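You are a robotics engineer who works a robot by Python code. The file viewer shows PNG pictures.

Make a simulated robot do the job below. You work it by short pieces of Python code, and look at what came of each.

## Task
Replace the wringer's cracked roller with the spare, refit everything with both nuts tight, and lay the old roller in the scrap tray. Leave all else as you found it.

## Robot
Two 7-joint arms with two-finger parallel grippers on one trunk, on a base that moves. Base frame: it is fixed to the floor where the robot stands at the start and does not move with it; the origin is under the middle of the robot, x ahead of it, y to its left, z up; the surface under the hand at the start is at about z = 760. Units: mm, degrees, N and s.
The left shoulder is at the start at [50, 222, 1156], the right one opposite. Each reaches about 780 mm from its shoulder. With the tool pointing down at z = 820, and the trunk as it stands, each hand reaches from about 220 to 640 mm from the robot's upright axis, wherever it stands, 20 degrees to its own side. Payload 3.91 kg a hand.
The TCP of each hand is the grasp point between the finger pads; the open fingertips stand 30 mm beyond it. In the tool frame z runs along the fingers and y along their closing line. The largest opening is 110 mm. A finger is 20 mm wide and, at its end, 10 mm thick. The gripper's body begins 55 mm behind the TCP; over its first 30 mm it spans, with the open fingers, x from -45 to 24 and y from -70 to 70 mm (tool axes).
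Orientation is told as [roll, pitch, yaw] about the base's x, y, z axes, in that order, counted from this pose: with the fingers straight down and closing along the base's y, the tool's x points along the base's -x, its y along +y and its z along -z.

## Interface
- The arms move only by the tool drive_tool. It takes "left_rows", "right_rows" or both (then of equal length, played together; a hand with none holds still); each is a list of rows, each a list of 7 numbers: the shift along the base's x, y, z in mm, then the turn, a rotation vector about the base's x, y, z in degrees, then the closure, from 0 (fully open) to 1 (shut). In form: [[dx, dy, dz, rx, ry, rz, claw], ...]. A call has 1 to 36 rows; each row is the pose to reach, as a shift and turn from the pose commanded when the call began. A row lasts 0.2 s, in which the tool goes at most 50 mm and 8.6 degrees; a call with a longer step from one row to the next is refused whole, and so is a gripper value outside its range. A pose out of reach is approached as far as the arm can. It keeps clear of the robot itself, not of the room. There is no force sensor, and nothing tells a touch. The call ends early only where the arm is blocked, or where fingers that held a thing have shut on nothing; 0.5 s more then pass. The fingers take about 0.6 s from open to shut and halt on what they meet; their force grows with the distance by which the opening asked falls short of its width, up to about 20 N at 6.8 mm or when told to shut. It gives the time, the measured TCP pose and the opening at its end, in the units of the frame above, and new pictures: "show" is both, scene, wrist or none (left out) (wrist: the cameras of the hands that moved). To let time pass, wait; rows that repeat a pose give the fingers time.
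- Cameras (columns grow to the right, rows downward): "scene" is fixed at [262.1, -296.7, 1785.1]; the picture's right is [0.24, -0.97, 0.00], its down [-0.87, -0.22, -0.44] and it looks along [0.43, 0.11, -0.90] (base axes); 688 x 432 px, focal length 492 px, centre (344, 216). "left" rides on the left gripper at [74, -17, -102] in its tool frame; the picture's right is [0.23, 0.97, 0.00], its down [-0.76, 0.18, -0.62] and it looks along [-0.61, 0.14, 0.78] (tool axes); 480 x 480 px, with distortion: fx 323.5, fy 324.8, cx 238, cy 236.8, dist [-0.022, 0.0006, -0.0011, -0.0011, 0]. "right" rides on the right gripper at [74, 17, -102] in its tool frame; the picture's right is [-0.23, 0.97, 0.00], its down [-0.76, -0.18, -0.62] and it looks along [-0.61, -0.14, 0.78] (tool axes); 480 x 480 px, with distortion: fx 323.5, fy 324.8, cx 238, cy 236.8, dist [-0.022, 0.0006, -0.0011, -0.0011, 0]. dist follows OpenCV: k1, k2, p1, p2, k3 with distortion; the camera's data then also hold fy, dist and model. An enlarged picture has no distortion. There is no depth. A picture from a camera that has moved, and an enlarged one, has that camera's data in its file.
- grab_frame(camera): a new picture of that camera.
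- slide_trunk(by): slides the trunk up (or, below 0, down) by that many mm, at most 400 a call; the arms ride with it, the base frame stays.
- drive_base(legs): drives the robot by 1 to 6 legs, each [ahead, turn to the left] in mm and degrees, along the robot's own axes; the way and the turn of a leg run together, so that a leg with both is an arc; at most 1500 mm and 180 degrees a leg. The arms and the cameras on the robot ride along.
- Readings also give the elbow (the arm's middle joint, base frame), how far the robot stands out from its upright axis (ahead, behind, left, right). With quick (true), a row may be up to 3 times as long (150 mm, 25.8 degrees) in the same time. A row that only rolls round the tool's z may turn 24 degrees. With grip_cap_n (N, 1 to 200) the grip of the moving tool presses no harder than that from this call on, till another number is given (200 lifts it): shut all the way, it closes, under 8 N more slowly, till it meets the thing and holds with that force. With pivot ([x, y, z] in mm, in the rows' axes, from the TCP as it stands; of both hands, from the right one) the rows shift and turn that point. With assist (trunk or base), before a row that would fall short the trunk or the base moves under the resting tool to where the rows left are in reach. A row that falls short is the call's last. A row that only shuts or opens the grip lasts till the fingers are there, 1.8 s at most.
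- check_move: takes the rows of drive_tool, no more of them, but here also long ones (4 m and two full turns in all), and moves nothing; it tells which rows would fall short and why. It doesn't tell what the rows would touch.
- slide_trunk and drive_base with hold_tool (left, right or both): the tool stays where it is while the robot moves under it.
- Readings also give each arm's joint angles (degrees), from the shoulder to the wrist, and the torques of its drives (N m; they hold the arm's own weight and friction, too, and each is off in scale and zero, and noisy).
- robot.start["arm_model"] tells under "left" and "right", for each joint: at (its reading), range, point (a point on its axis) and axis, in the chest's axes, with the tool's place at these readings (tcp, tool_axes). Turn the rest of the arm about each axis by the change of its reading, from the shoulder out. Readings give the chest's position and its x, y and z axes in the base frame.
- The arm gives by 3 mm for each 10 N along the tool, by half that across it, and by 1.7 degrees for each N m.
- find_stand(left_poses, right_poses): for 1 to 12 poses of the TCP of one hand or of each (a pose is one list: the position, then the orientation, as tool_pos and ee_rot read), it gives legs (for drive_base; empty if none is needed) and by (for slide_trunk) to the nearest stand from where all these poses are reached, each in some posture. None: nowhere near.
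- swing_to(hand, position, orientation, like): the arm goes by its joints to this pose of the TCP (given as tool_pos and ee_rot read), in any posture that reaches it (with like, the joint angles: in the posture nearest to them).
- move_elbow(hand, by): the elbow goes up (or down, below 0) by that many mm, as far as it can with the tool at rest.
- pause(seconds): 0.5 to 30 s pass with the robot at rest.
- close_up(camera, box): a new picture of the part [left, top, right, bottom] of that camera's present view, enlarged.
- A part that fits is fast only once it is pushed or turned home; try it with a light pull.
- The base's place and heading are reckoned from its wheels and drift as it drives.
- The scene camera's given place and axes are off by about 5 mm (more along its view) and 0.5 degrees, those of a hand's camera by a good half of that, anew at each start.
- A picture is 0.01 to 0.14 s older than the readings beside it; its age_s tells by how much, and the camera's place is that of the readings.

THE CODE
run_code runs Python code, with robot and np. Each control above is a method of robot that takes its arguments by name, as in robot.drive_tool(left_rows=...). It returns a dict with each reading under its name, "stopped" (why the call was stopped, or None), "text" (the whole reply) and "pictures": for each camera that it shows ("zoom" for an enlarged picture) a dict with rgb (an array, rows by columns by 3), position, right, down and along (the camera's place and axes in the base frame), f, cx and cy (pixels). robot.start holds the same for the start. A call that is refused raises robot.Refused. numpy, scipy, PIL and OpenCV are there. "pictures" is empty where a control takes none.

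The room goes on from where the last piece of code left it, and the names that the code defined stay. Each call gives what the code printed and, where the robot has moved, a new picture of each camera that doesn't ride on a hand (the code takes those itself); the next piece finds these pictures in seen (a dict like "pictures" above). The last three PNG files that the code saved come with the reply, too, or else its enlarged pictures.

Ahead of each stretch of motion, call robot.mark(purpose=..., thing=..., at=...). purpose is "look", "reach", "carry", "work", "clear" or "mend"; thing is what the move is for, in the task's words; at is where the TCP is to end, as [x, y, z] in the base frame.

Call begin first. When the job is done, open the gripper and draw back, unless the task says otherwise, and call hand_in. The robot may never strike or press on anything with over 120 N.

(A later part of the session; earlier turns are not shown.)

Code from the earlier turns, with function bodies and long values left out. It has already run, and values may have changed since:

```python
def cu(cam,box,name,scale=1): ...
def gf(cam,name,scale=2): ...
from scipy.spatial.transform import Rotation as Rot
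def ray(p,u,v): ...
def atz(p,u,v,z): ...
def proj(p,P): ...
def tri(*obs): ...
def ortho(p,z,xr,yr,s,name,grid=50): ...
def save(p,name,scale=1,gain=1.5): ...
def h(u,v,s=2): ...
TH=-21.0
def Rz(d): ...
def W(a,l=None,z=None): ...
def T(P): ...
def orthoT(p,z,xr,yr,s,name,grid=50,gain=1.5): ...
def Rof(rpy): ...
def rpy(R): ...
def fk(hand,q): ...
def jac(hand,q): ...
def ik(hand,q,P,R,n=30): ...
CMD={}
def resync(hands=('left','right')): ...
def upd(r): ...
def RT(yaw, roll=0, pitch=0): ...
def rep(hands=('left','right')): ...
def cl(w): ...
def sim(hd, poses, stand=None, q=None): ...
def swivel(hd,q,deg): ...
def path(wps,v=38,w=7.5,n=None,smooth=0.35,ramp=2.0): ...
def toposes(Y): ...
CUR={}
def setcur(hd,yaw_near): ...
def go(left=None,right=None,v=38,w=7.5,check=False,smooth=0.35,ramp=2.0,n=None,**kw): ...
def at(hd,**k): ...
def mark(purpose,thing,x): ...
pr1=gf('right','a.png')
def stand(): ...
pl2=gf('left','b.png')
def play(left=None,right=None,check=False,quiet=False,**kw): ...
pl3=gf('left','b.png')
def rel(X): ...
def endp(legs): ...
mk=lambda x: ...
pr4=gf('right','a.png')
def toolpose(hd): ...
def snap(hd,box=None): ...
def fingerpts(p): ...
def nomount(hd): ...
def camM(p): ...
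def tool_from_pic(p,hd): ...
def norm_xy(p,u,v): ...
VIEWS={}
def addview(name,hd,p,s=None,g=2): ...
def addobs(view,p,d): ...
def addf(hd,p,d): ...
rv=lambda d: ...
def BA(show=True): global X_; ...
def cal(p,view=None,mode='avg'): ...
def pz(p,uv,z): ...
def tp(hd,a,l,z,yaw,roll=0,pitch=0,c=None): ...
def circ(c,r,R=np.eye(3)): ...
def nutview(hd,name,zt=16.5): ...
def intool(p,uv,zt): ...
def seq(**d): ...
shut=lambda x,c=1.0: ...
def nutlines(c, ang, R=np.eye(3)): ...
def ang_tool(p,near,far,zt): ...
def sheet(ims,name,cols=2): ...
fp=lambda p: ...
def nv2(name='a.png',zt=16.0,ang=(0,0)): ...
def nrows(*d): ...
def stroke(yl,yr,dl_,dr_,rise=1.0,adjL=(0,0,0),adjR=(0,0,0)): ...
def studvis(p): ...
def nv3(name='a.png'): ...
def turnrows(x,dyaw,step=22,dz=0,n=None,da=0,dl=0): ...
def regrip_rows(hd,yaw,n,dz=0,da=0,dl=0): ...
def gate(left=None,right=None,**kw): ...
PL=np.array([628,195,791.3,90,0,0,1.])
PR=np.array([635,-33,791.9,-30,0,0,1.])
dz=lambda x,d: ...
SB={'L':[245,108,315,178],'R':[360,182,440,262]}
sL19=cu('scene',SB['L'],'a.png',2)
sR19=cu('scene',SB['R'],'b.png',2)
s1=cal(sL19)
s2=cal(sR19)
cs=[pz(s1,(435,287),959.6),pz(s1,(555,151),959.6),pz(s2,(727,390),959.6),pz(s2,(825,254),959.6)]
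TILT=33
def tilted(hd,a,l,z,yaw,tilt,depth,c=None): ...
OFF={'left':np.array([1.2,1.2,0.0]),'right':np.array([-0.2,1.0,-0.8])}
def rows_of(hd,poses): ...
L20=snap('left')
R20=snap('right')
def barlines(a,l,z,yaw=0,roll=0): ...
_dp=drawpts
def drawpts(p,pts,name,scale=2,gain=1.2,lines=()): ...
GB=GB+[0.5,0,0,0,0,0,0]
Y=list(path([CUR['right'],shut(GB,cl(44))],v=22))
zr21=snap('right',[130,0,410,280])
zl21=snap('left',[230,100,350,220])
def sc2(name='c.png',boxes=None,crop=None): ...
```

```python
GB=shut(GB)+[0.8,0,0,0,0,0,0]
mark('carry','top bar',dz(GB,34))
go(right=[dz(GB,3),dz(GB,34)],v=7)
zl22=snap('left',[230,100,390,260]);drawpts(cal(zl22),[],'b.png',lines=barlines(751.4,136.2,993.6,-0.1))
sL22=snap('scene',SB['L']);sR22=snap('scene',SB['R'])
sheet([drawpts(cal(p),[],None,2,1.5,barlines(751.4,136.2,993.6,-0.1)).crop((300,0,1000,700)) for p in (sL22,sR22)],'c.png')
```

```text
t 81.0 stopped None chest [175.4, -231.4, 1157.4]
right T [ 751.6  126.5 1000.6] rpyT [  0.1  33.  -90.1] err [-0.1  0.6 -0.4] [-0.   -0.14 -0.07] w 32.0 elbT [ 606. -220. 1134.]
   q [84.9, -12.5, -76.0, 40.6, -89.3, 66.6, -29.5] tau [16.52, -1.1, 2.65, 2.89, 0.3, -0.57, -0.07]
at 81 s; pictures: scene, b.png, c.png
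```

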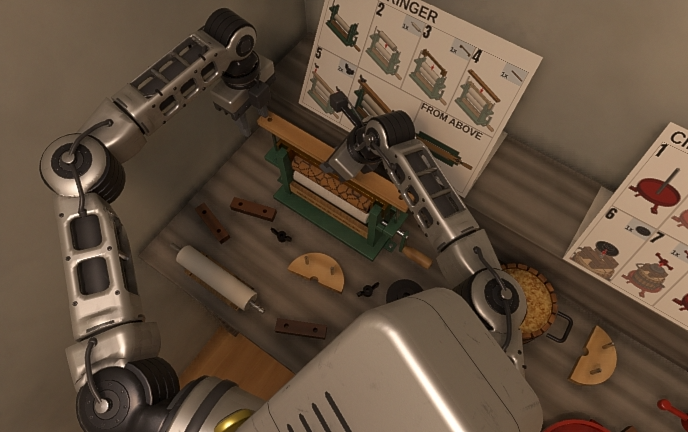

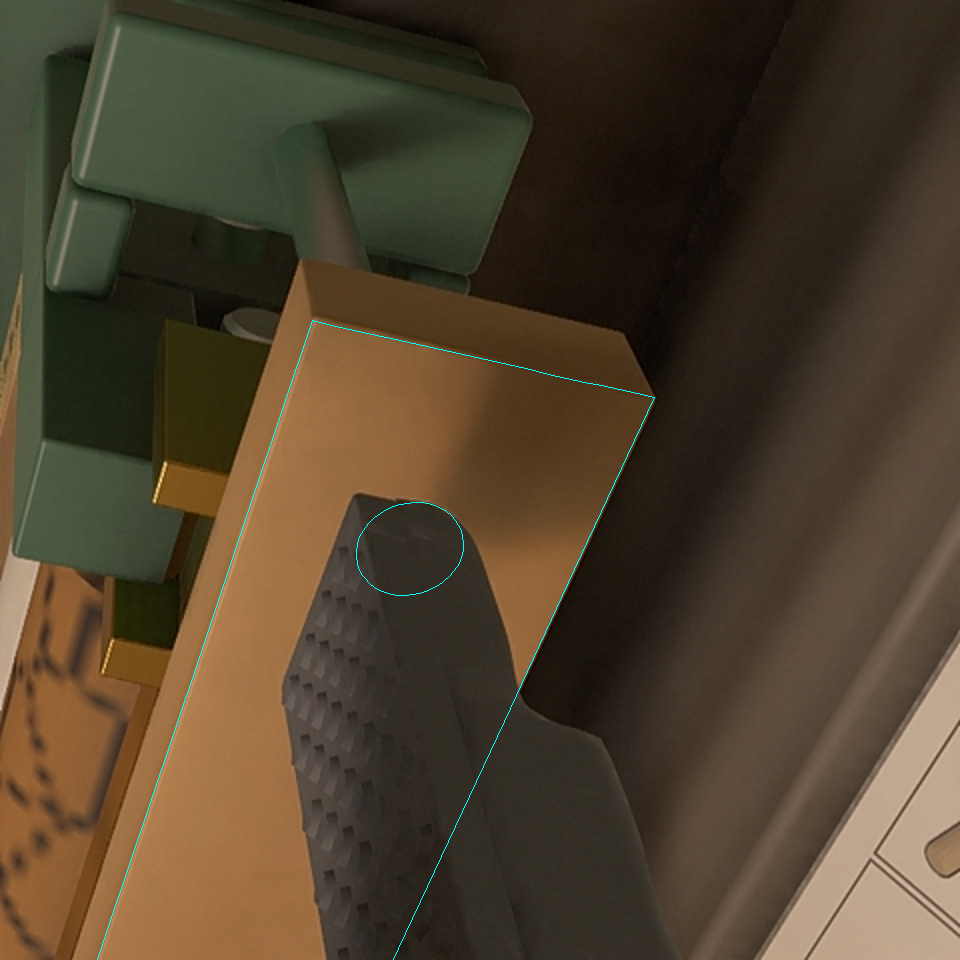

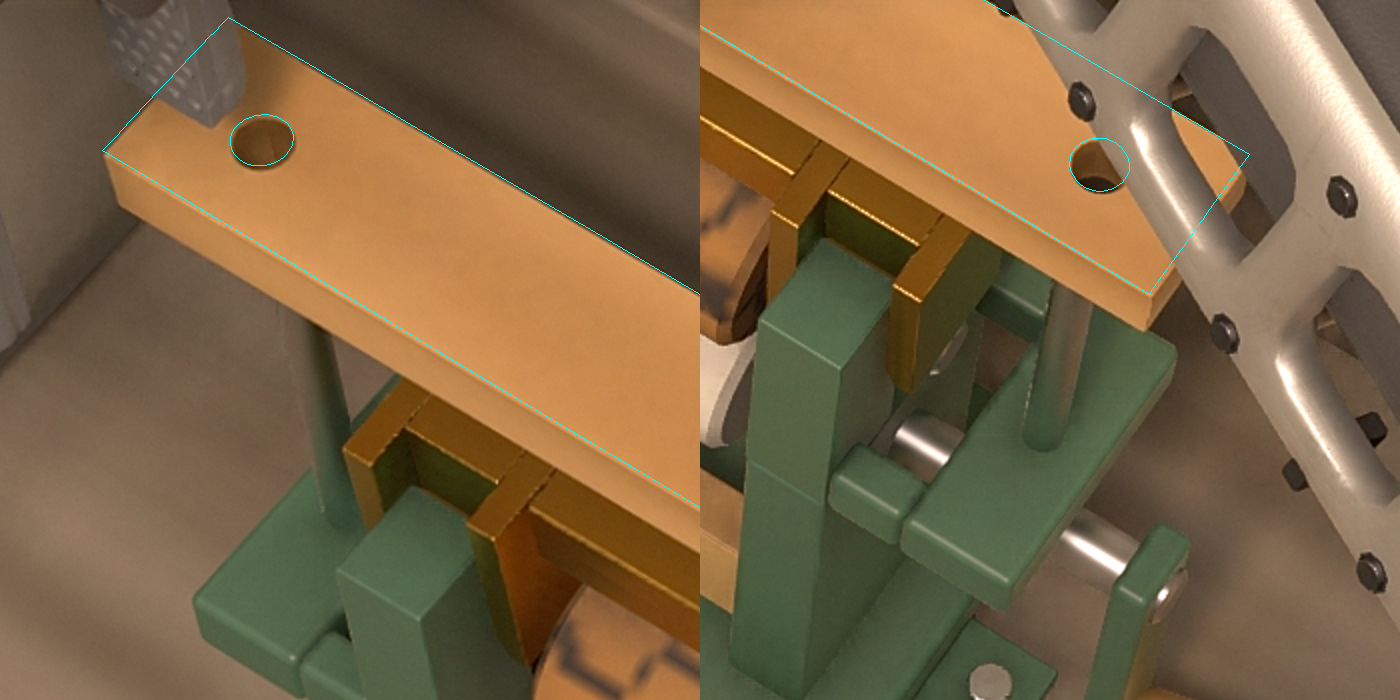

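```python
PARK=np.array([765,-245,1075,-90.1,TILT,0,1.])
tl=tp('left',751.5,205,1025,-90.1,c=cl(40))
mark('carry','top bar',PARK)
gate(left=[tl],right=[PARK],v=38)
zl23=snap('left',[110,30,390,310]);drawpts(cal(zl23),[],'a.png')
sL23,sR23=sc2('b.png'); sM23=cu('scene',[245,105,445,275],'c.png',2)
```

```text
predicted left elbow l 307.0
12 rows: every row is in reach
t 83.8 stopped None chest [175.4, -231.4, 1158.0]
left T [ 752.9  203.8 1024.3] rpyT [ -0.2   0.1 -90.1] err [ 2.6  0.  -0.7] [0.1 0.2 0. ] w 39.4 elbT [ 470.  272. 1211.]
   q [103.2, 33.7, -103.4, 63.2, 102.4, -90.0, -73.1] tau [14.67, -0.79, 5.87, -1.16, 0.01, 0.01, 0.03]
right T [ 762.7 -245.4 1074.2] rpyT [  0.1  33.  -90.1] err [-2.3 -0.4 -0.8] [-0.   -0.14 -0.07] w 32.0 elbT [ 574. -544. 1136.]
   q [81.8, 52.5, -64.0, 93.4, -73.7, 83.6, -37.3] tau [13.46, 0.96, 4.47, 1.69, 0.37, -0.56, -0.06]
at 84 s; pictures: scene, a.png, b.png, c.png
```

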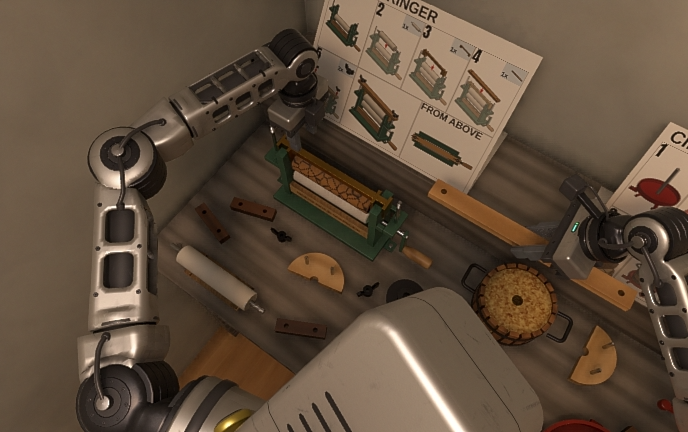

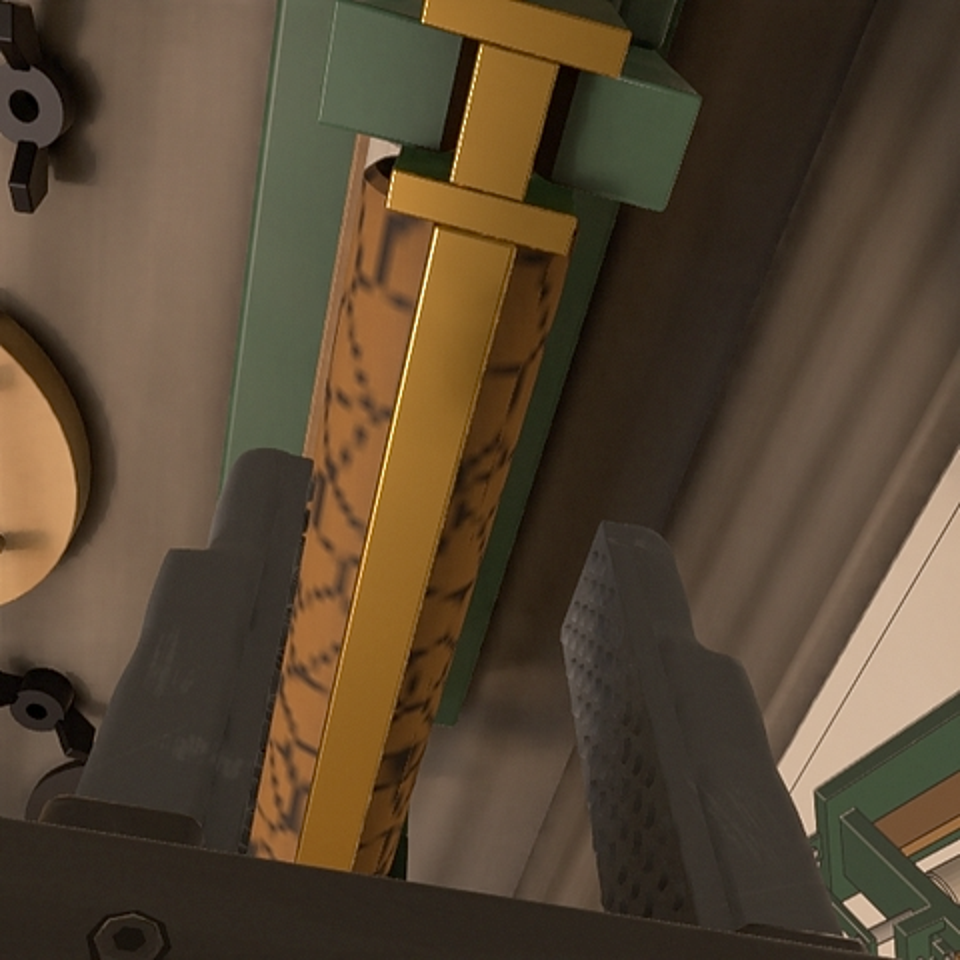

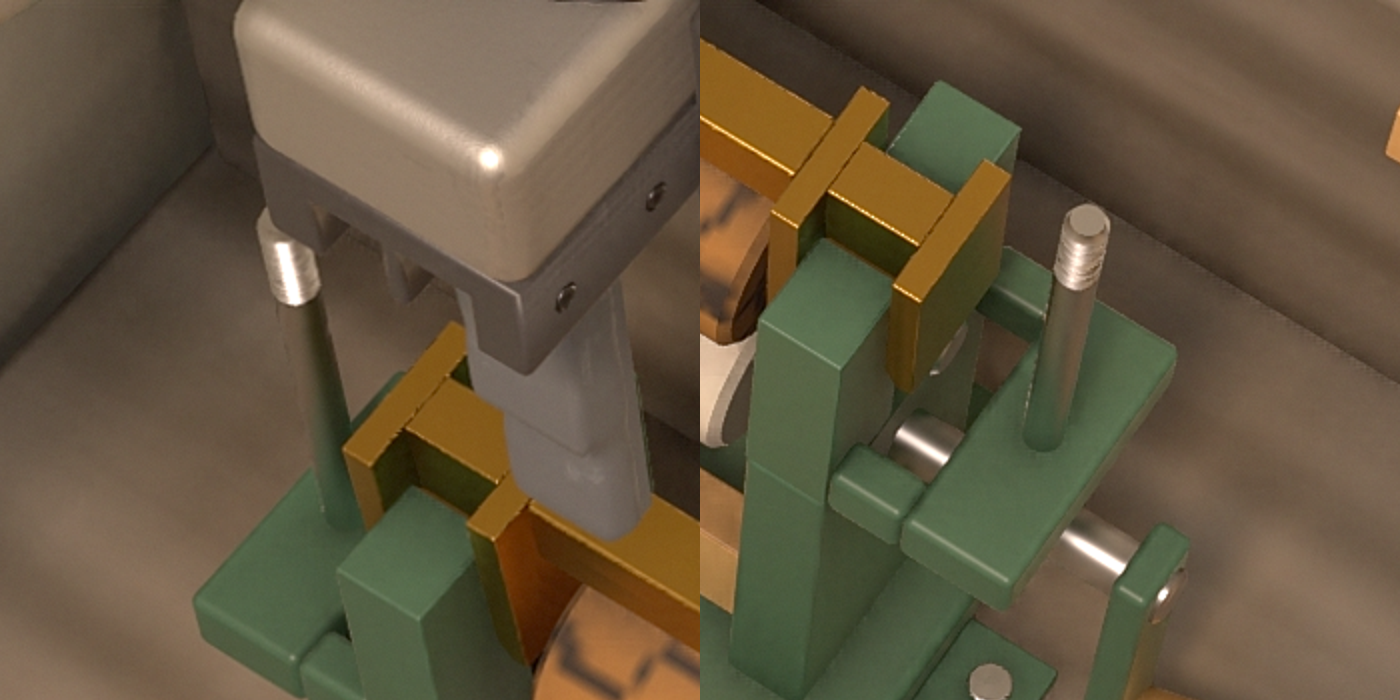

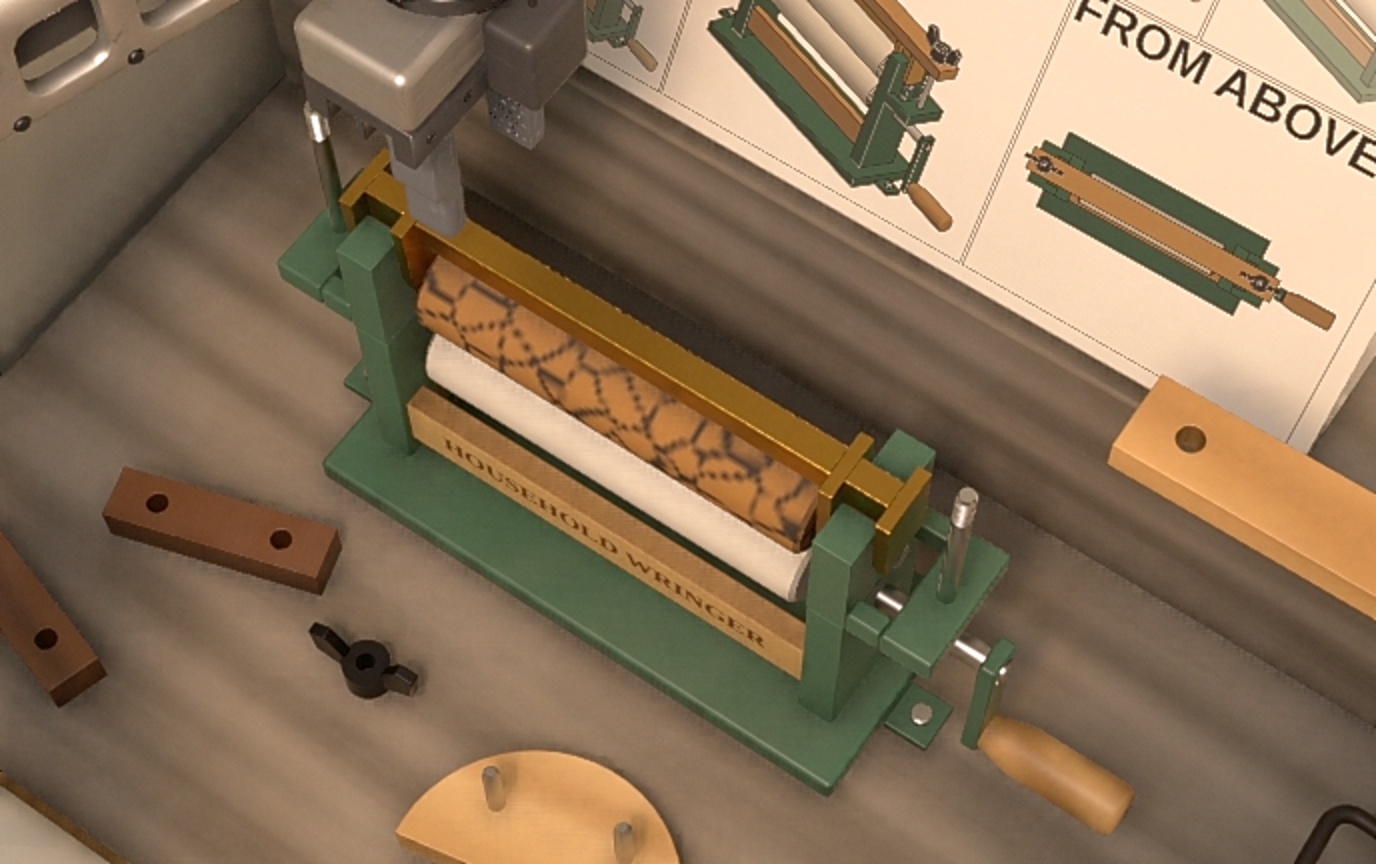

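```python
addview('L23','left',zl23)
addobs('L23',zl23,{('pi',-1,1):(319,121),('pi',1,1):(664,211),('po',1,1):(701,96),('base',1,-1):(456,724)})
BA(False); print({k:X_[k].round(2) for k in('wr','cleft','po','pi','bb','ear')}, T(X_[('v','L23')][:3]+VIEWS['L23']['P']-zl23['cP']))
a=cal(zl23,'L23');s1=cal(sL23);s2=cal(sR23)
def pa(p,uv,a_):
    o,d=ray(p,*h(*uv));o=T(o);d=T(d);return (o+d*(a_-o[0])/d[0]).round(1)
def pl_(p,uv,l_):
    o,d=ray(p,*h(*uv));o=T(o);d=T(d);return (o+d*(l_-o[1])/d[1]).round(1)
print('slot',[pz(a,q,931.2) for q in[(440,150),(552,180),(464,38),(580,68)]])
print('core',[pz(a,q,946.1) for q in[(449,181),(526,201),(478,42),(560,64)]])
print('inner flange',[pz(a,q,946.1) for q in[(393,168),(578,216),(385,208),(568,255)]],'outer',[pz(a,q,946.1) for q in[(421,24),(620,78),(631,31)]])
print('beam',[pz(a,q,946.1) for q in[(433,224),(519,245),(296,862),(352,870)]])
print('scene L',[pz(s1,(u+300,v),946.1) for u,v in[(343,449),(453,321),(468,524),(494,540)]])
print('scene R',[pz(s2,(u-400,v),946.1) for u,v in[(772,210),(866,86),(918,302),(1010,176)]])
print('flange bottom',pa(s2,(911-400,394),738),pa(s1,(528+300,668),738),'beam bottom',pa(s1,(545+300,560),745.5),pa(s2,(700-400,145),745.5))
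print('axle end',pa(s2,(947-400,350),751.2))
def cyl_from(p,e1,e2):
    # two silhouette lines (each two pixels) -> mid plane normal, half angle
    n=[np.cross(ray(p,*h(*e[0]))[1],ray(p,*h(*e[1]))[1]) for e in(e1,e2)];n=[x/np.linalg.norm(x) for x in n]
    return n,np.arccos(n[0]@n[1])/2
n,ha=cyl_from(a,((360,190),(252,850)),((568,262),(392,872)));print('half angle',np.degrees(ha),[(z,2*np.sin(ha)*np.hypot(a['position'][2]-z,T(a['position'])[0]-751.5)) for z in(890,895,900)])
```

```text
{'wr': array([751.56, 136.11,  -0.13]), 'cleft': array([ 1.78,  0.28, -0.08,  0.06,  0.12, -0.  ]), 'po': array([ 29.52, 123.25, 931.23]), 'pi': array([ 29.68, 105.93, 931.39]), 'bb': array([ 15.89, 171.31, 946.13]), 'ear': array([ 29.48, 162.96, 885.75])} [ 1.6596341   0.70558669 -0.29624343]
slot [array([742.3, 242.3, 931.2]), array([761.6, 242.1, 931.2]), array([742.4, 258.6, 931.2]), array([761.2, 258.8, 931.2])]
core [array([744. , 241.3, 946.1]), array([756.4, 241.2, 946.1]), array([743.9, 260.3, 946.1]), array([756.2, 260.3, 946.1])]
inner flange [array([735.2, 241.2, 946.1]), array([765. , 240.9, 946.1]), array([735.2, 235.2, 946.1]), array([765.2, 234.9, 946.1])] outer [array([735.4, 260.6, 946.1]), array([765.3, 260.5, 946.1]), array([764.9, 266.5, 946.1])]
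beam [array([743. , 234.6, 946.1]), array([757.1, 234.6, 946.1]), array([743. ,  86. , 946.1]), array([756.6,  86.4, 946.1])]
scene L [array([734.6, 265.7, 946.1]), array([764.9, 266.3, 946.1]), array([734.7, 239.9, 946.1]), array([734.7, 234.5, 946.1])]
scene R [array([734.6,  36.7, 946.1]), array([764.9,  36.6, 946.1]), array([733.9,   5.6, 946.1]), array([764.2,   5.7, 946.1])]
flange bottom [738.    6.1 900.7] [738.  235.9 901.1] beam bottom [745.5 234.8 926. ] [745.5  58.7 930.1]
axle end [751.2   6.4 896.5]
half angle 5.396981469775435 [(890, np.float64(45.237051492634606)), (895, np.float64(44.299098808014925)), (900, np.float64(43.361259019507344))]
at 84 s; pictures: none, as the robot has not moved
```

```python
OFF['left']=np.array([1.5,0.9,-0.1])
GY=tp('left',750.1,136.0,953.5,-90.15,c=cl(30))
mark('reach','yoke',GY)
Y=list(path([CUR['left'],dz(GY,35),GY],v=[30,15])); seq(left=Y+[shut(GY)])
zl24=snap('left',[110,30,390,310]);drawpts(cal(zl24),[],'a.png')
def rect(x0,x1,y0,y1,z=0): return np.array([[x0,y0,z],[x1,y0,z],[x1,y1,z],[x0,y1,z],[x0,y0,z]],float)
def yokelines(a,l,z,yaw=-0.12):
    L=[rect(-15,15,s*98.9,s*104.7) for s in(1,-1)]+[rect(-15,15,s*124.3,s*130.2) for s in(1,-1)]
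    L+=[np.linspace([x,-99,0],[x,99,0],20) for x in(7,-7)]
    return [W(x@Rz(yaw).T+[a,l,z]) for x in L]
SB={'L':[255,115,325,185],'R':[355,170,425,240]}
def sc2(name,lines=(),pts=()):
    ps=[snap('scene',SB[k]) for k in 'LR']
    sheet([drawpts(cal(p),pts,None,2,1.5,lines).crop((260,0,1120,864)) for p in ps],name); return ps
sL24,sR24=sc2('b.png',yokelines(749.7,135.9,946.1))
```

```text
t 86.1 stopped None chest [176.2, -231.5, 1154.9]
left T [751.2 135.1 954.6] rpyT [  0.3   0.1 -90.1] err [ 2.6 -0.   1. ] [ 0.1  -0.3   0.05] w 13.7 elbT [ 489.  254. 1182.]
   q [97.7, 29.5, -105.5, 71.0, 100.0, -81.0, -61.5] tau [14.62, 0.79, 5.29, 0.03, 0.39, -0.76, 0.03]
at 86 s; pictures: scene, a.png, b.png
```

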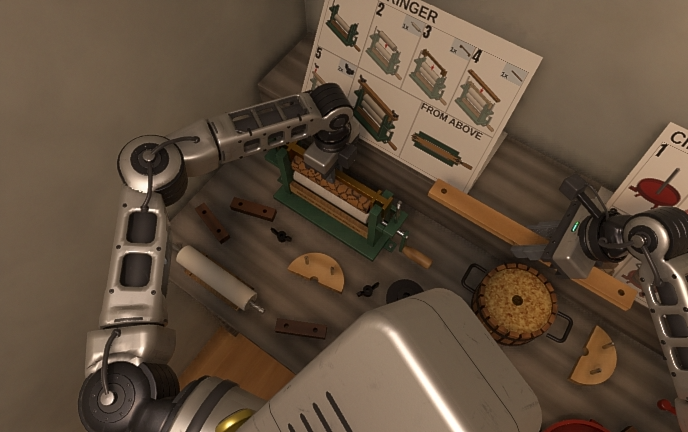

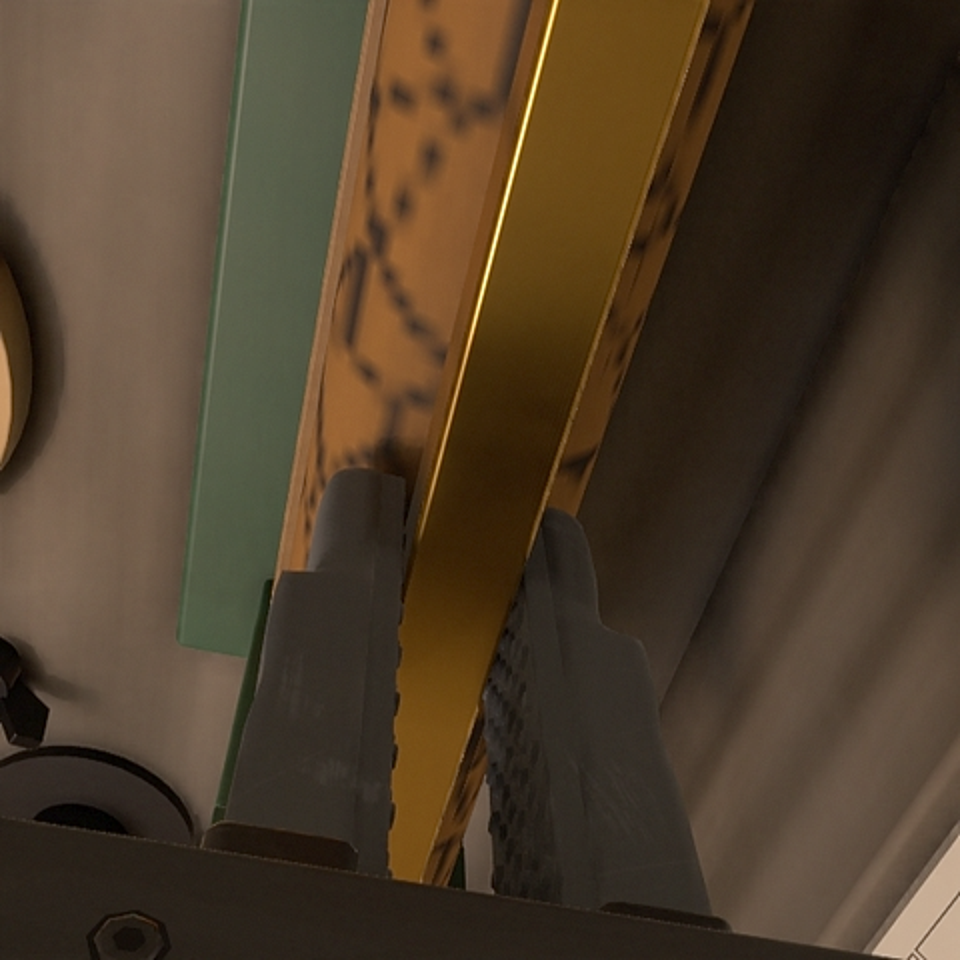

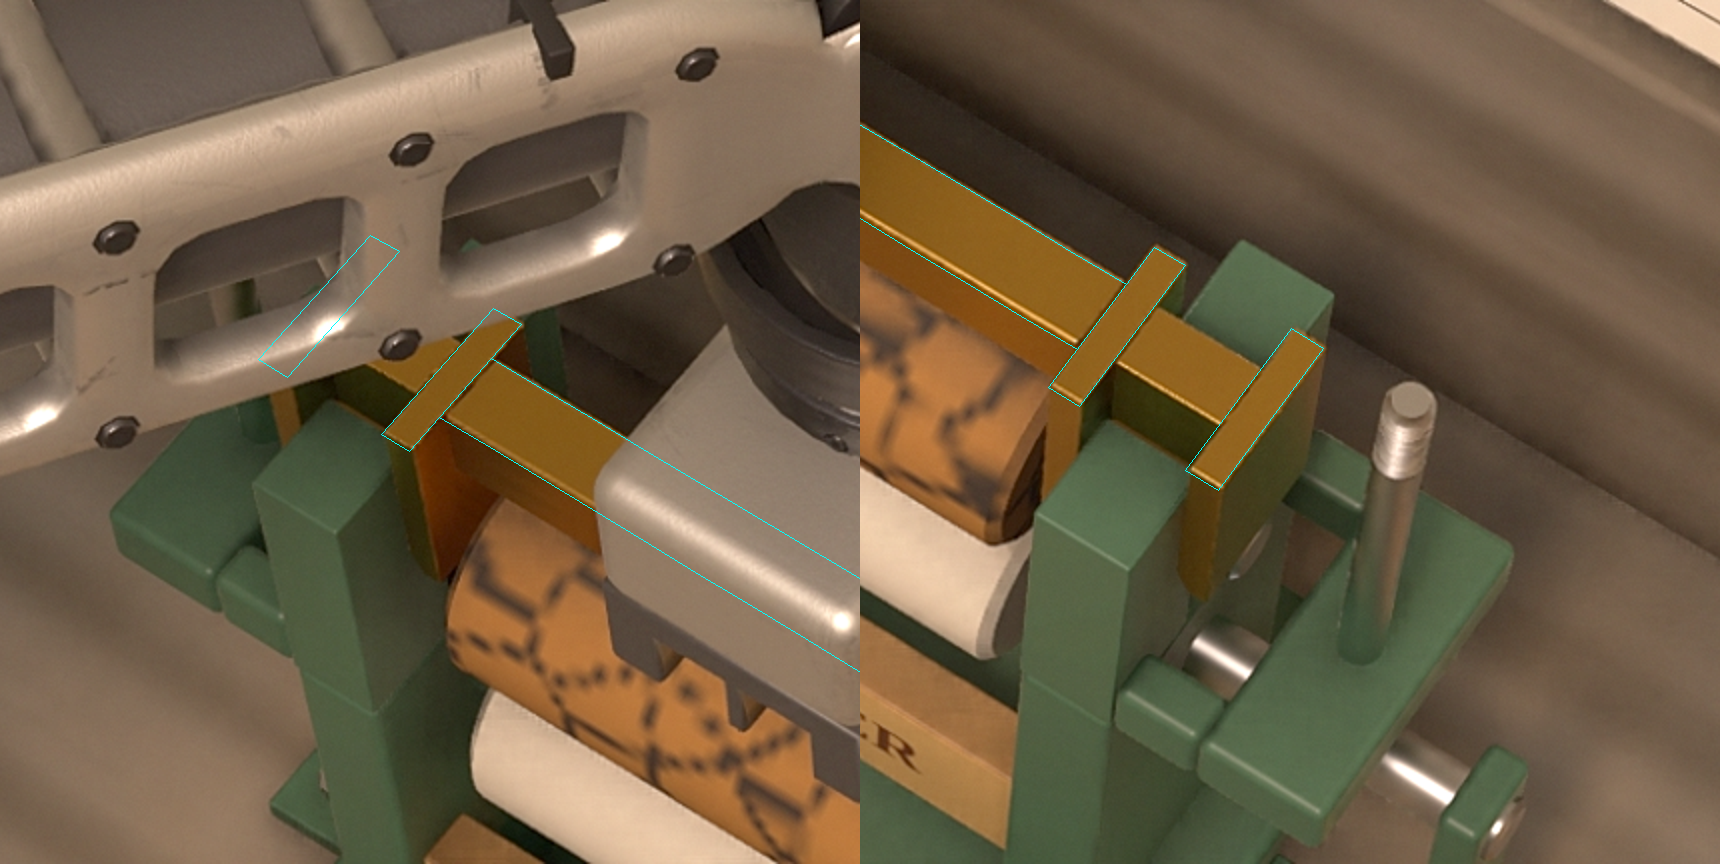

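```python
GY=shut(GY)+[1.3,0,0,0,0,0,0]
mark('carry','yoke',dz(GY,42))
go(left=[dz(GY,4),dz(GY,42)],v=7)
sL25,sR25=sc2('b.png',yokelines(751.4,136.1,988.1))
zl25=snap('left',[110,30,390,310]);drawpts(cal(zl25),[],'a.png',lines=yokelines(751.4,136.1,988.1))
```

```text
t 88.3 stopped None chest [176.4, -231.0, 1155.7]
left T [749.8 135.5 996.3] rpyT [  0.    0.1 -90.1] err [-0.1  0.4  0.7] [ 0.1  -0.    0.05] w 13.7 elbT [ 488.  255. 1205.]
   q [101.4, 29.4, -104.3, 70.4, 102.1, -85.4, -62.0] tau [18.21, 0.44, 7.95, -1.28, 0.03, -0.05, -0.02]
at 88 s; pictures: scene, b.png, a.png
```

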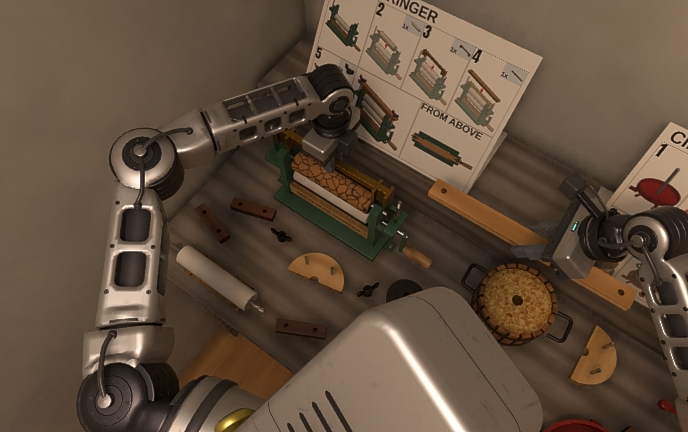

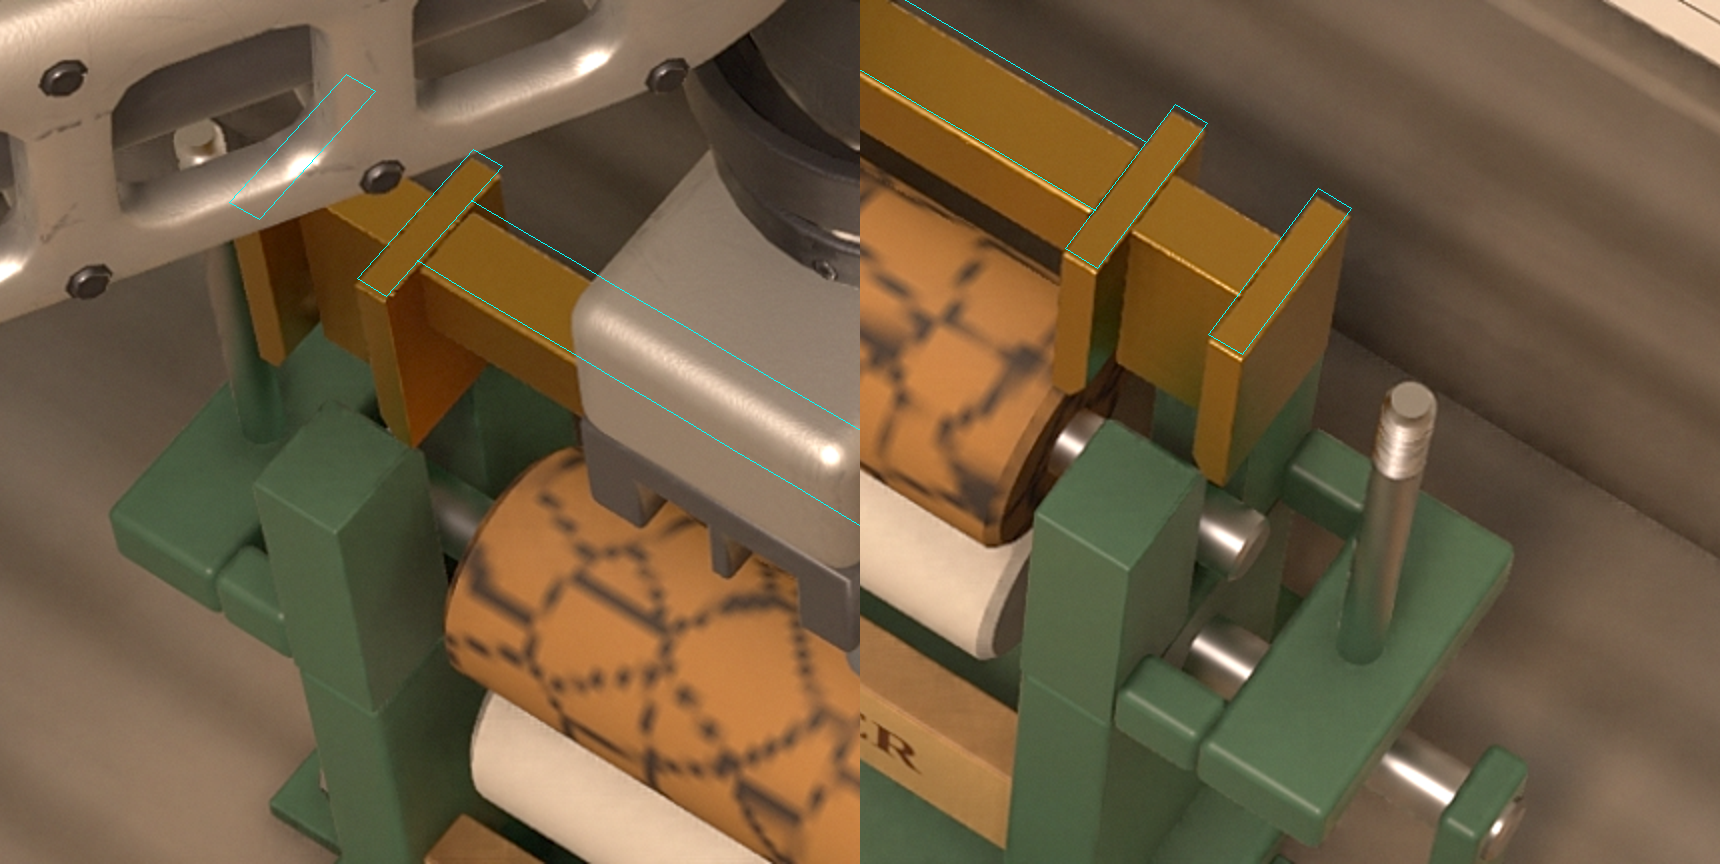

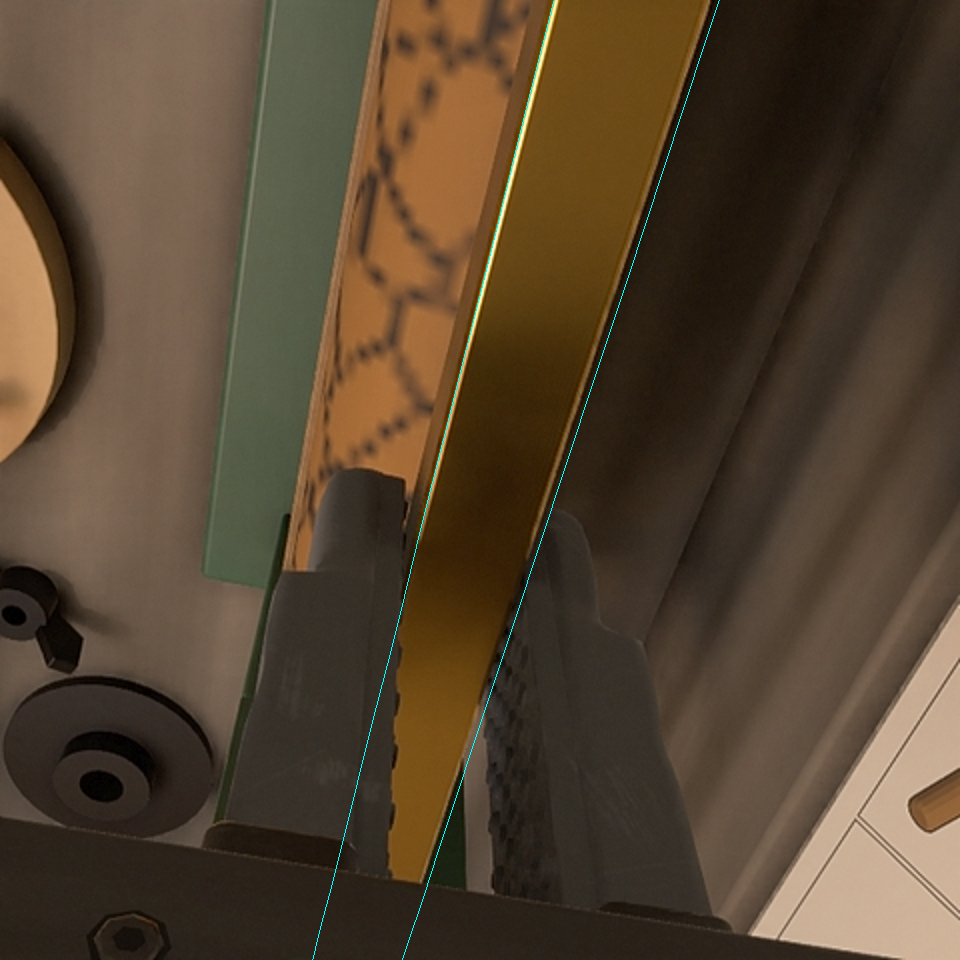

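```python
s1=cal(sL25);s2=cal(sR25)
t=pa(s2,(1243-600,358),735.8);b=pa(s2,(1224-600,491),735.8);print(t,b,t[2]-b[2])
t=pa(s1,(386+260,302),736.3);b=pa(s1,(413+260,452),736.3);print(t,b,t[2]-b[2])
t=pa(s2,(1128-600,232),744.6);b=pa(s2,(1116-600,362),744.6);print('core',t,b,t[2]-b[2])
print('axle end',[pa(s2,(1251-600,547),x) for x in(750,751.2)],'roller ends',pa(s2,(1003-600,520),730),pa(s1,(447+260,625),730))
```

```text
[735.8   5.6 988. ] [735.8   5.4 944.1] 43.89999999999998
[736.3 235.1 986.8] [736.3 235.6 943.5] 43.299999999999955
core [744.6  31.5 986.5] [744.6  31.  945.1] 41.39999999999998
axle end [array([750. ,   5.7, 899.7]), array([751.2,   6.3, 897. ])] roller ends [730.   40.5 902.8] [730.  228.8 904.4]
at 88 s; pictures: none, as the robot has not moved
```

```python
def gate(left=None,right=None,lim=350,**kw):
    if left is not None:
        v=kw.get('v',38); y=path([CUR['left']]+[np.array(x,float) for x in left],v['left'] if isinstance(v,dict) else v,kw.get('w',7.5)); m=max(x[2][1] for x in sim('left',toposes(y))); print('predicted left elbow l',m); assert m<lim
    r=go(left=left,right=right,check=True,**kw); assert 'every row is in reach' in r['text']
    return go(left=left,right=right,**kw)
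PY=np.array([544,141,808.0,-90.15,0,0,1.])
mark('carry','yoke',PY)
gate(left=[at('left',a=690,z=1003),at('left',a=600,l=139,z=930),dz(PY,45),dz(PY,15),PY],v=[35,38,38,20,7])
zl26=snap('left',[60,0,420,360]);drawpts(cal(zl26),[],'a.png',lines=yokelines(545.5,141.9,800.8))
sY26=snap('scene',[215,235,355,335]);drawpts(cal(sY26),[],'b.png',gain=1.5,lines=yokelines(545.5,141.9,800.8))
```

```text
predicted left elbow l 346.0
13 rows: every row is in reach
t 91.0 stopped None chest [176.0, -229.7, 1156.6]
left T [546.2 142.  809.2] rpyT [  0.    0.1 -90.1] err [2.2 1.  1.2] [ 0.1  -0.    0.05] w 13.7 elbT [ 391.  339. 1136.]
   q [87.0, 54.9, -119.8, 117.2, 72.1, -62.7, -34.0] tau [10.36, 1.27, 6.18, 1.51, -0.24, 0.08, 0.01]
at 91 s; pictures: scene, a.png, b.png
```

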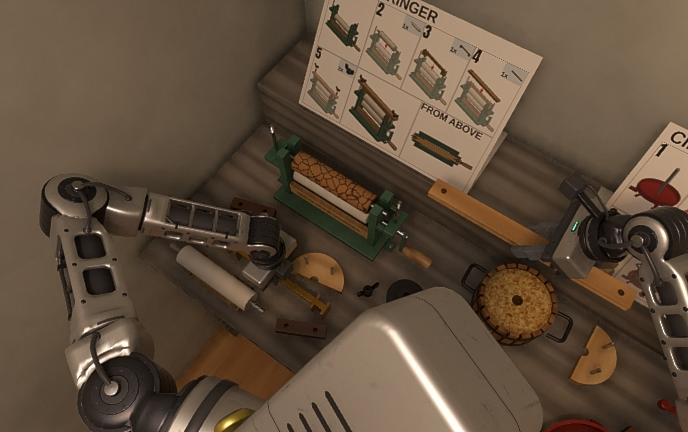

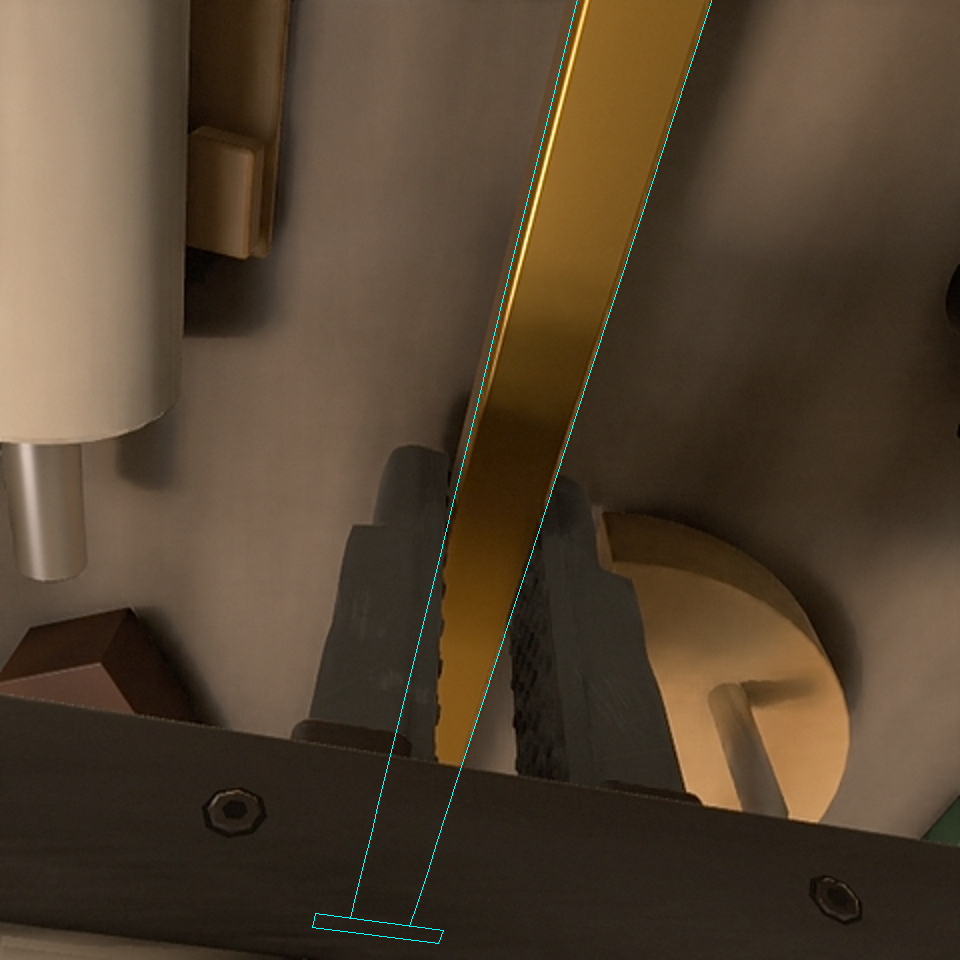

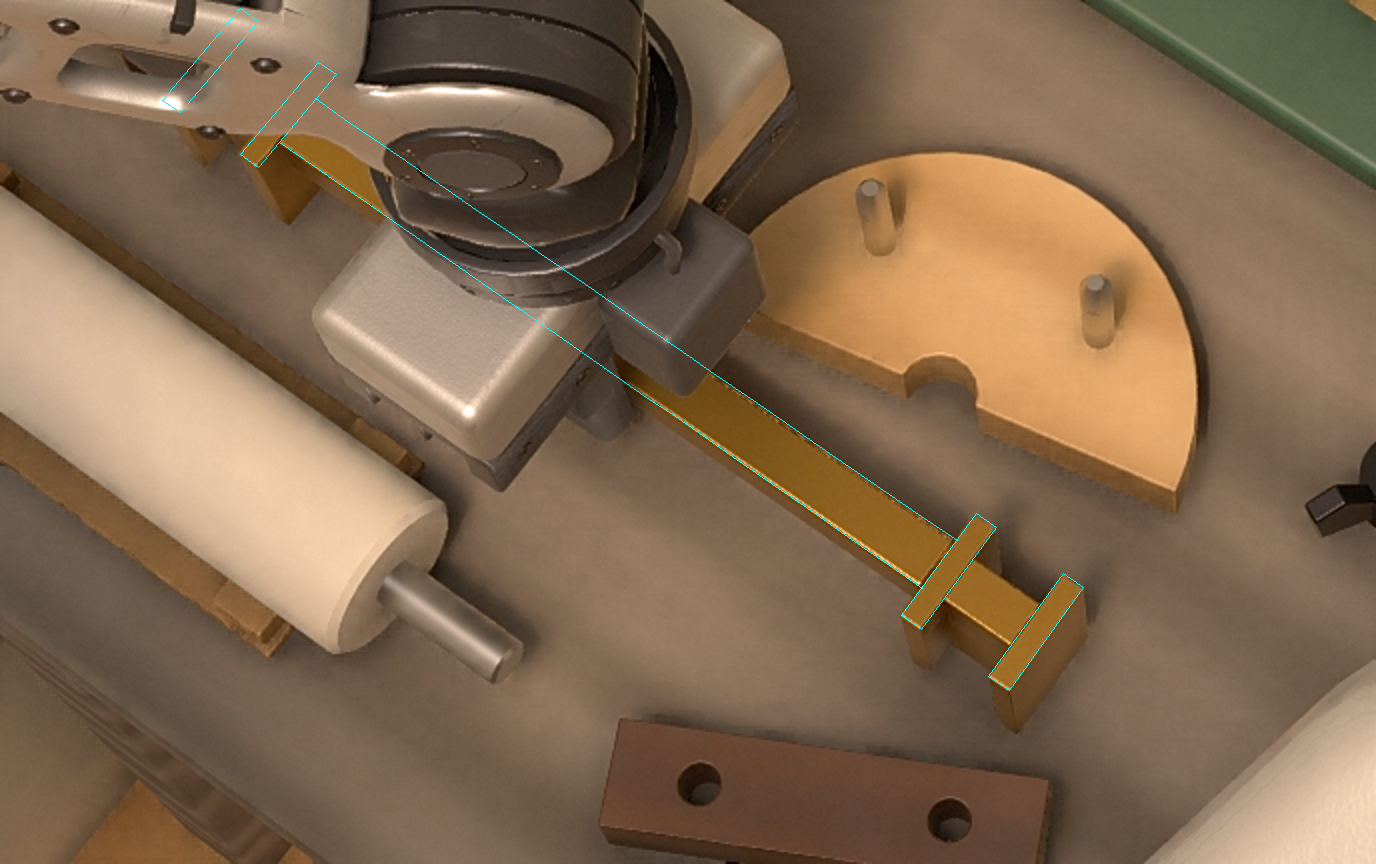

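```python
c=lambda p,v:cal(p,v)
for nm,o in [('FL',[(c(pl3,'L3'),441,163),(c(pl2,'L2'),516,110),(c(pr1,'R1'),500,287)]),('BL',[(c(pl3,'L3'),595,72),(c(pl2,'L2'),565,256),(c(pr4,'R4'),247,346),(c(pr1,'R1'),523,420)]),('FR',[(c(pl3,'L3'),629,523),(c(pl2,'L2'),114,314),(c(pr1,'R1'),31,387)]),('BR',[(c(pr4,'R4'),715,264),(c(pr1,'R1'),110,494)])]:
    X,e=tri(*[(p,*h(u,v)) for p,u,v in o]);print(nm,T(X).round(1),e)
GR=tp('left',751.2,135.5,915.5,-90.15,c=cl(62))
mark('clear','yoke',dz(PY,50))
seq(left=[shut(PY,cl(25))],quiet=True)
sY27=snap('scene',[215,235,355,335])
mark('reach','cracked roller',GR)
gate(left=[at('left',z=850),[640,138,985,-90.15,0,0,cl(45)],[725,135,995,-90.15,0,0,cl(62)],dz(GR,45),GR],v=[25,40,40,30,15])
zl27=snap('left',[110,30,390,310]);drawpts(cal(zl27),[],'a.png',lines=[W(np.linspace([751.2+s,40,896.5],[751.2+s,230,896.5],20)) for s in(-22,22)])
sL27,sR27=sc2('b.png')
sY28=snap('scene',[160,220,340,345]);drawpts(cal(sY28),[],'c.png',gain=1.5,lines=yokelines(545.5,141.9,800.8))
```

```text
FL [487.3 -60.7 792.3] [1.6, 0.6, 1.0]
BL [582.6 -66.4 794.4] [1.0, 1.3, 1.5, 0.2]
FR [ 474.6 -377.7  793.9] [1.0, 1.8, 0.8]
BR [ 568.2 -381.9  795.3] [0.9, 0.9]
predicted left elbow l 346.0
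15 rows: every row is in reach
t 94.9 stopped None chest [175.3, -230.9, 1156.0]
left T [750.7 135.5 916.5] rpyT [ -0.1   0.4 -90. ] err [1.  0.9 0.9] [0.4  0.1  0.15] w 62.3 elbT [ 497.  251. 1168.]
   q [93.7, 28.3, -107.1, 69.1, 98.4, -77.1, -61.8] tau [15.05, 0.05, 5.91, -0.61, -0.02, 0.09, -0.04]
at 95 s; pictures: scene, a.png, b.png, c.png
```

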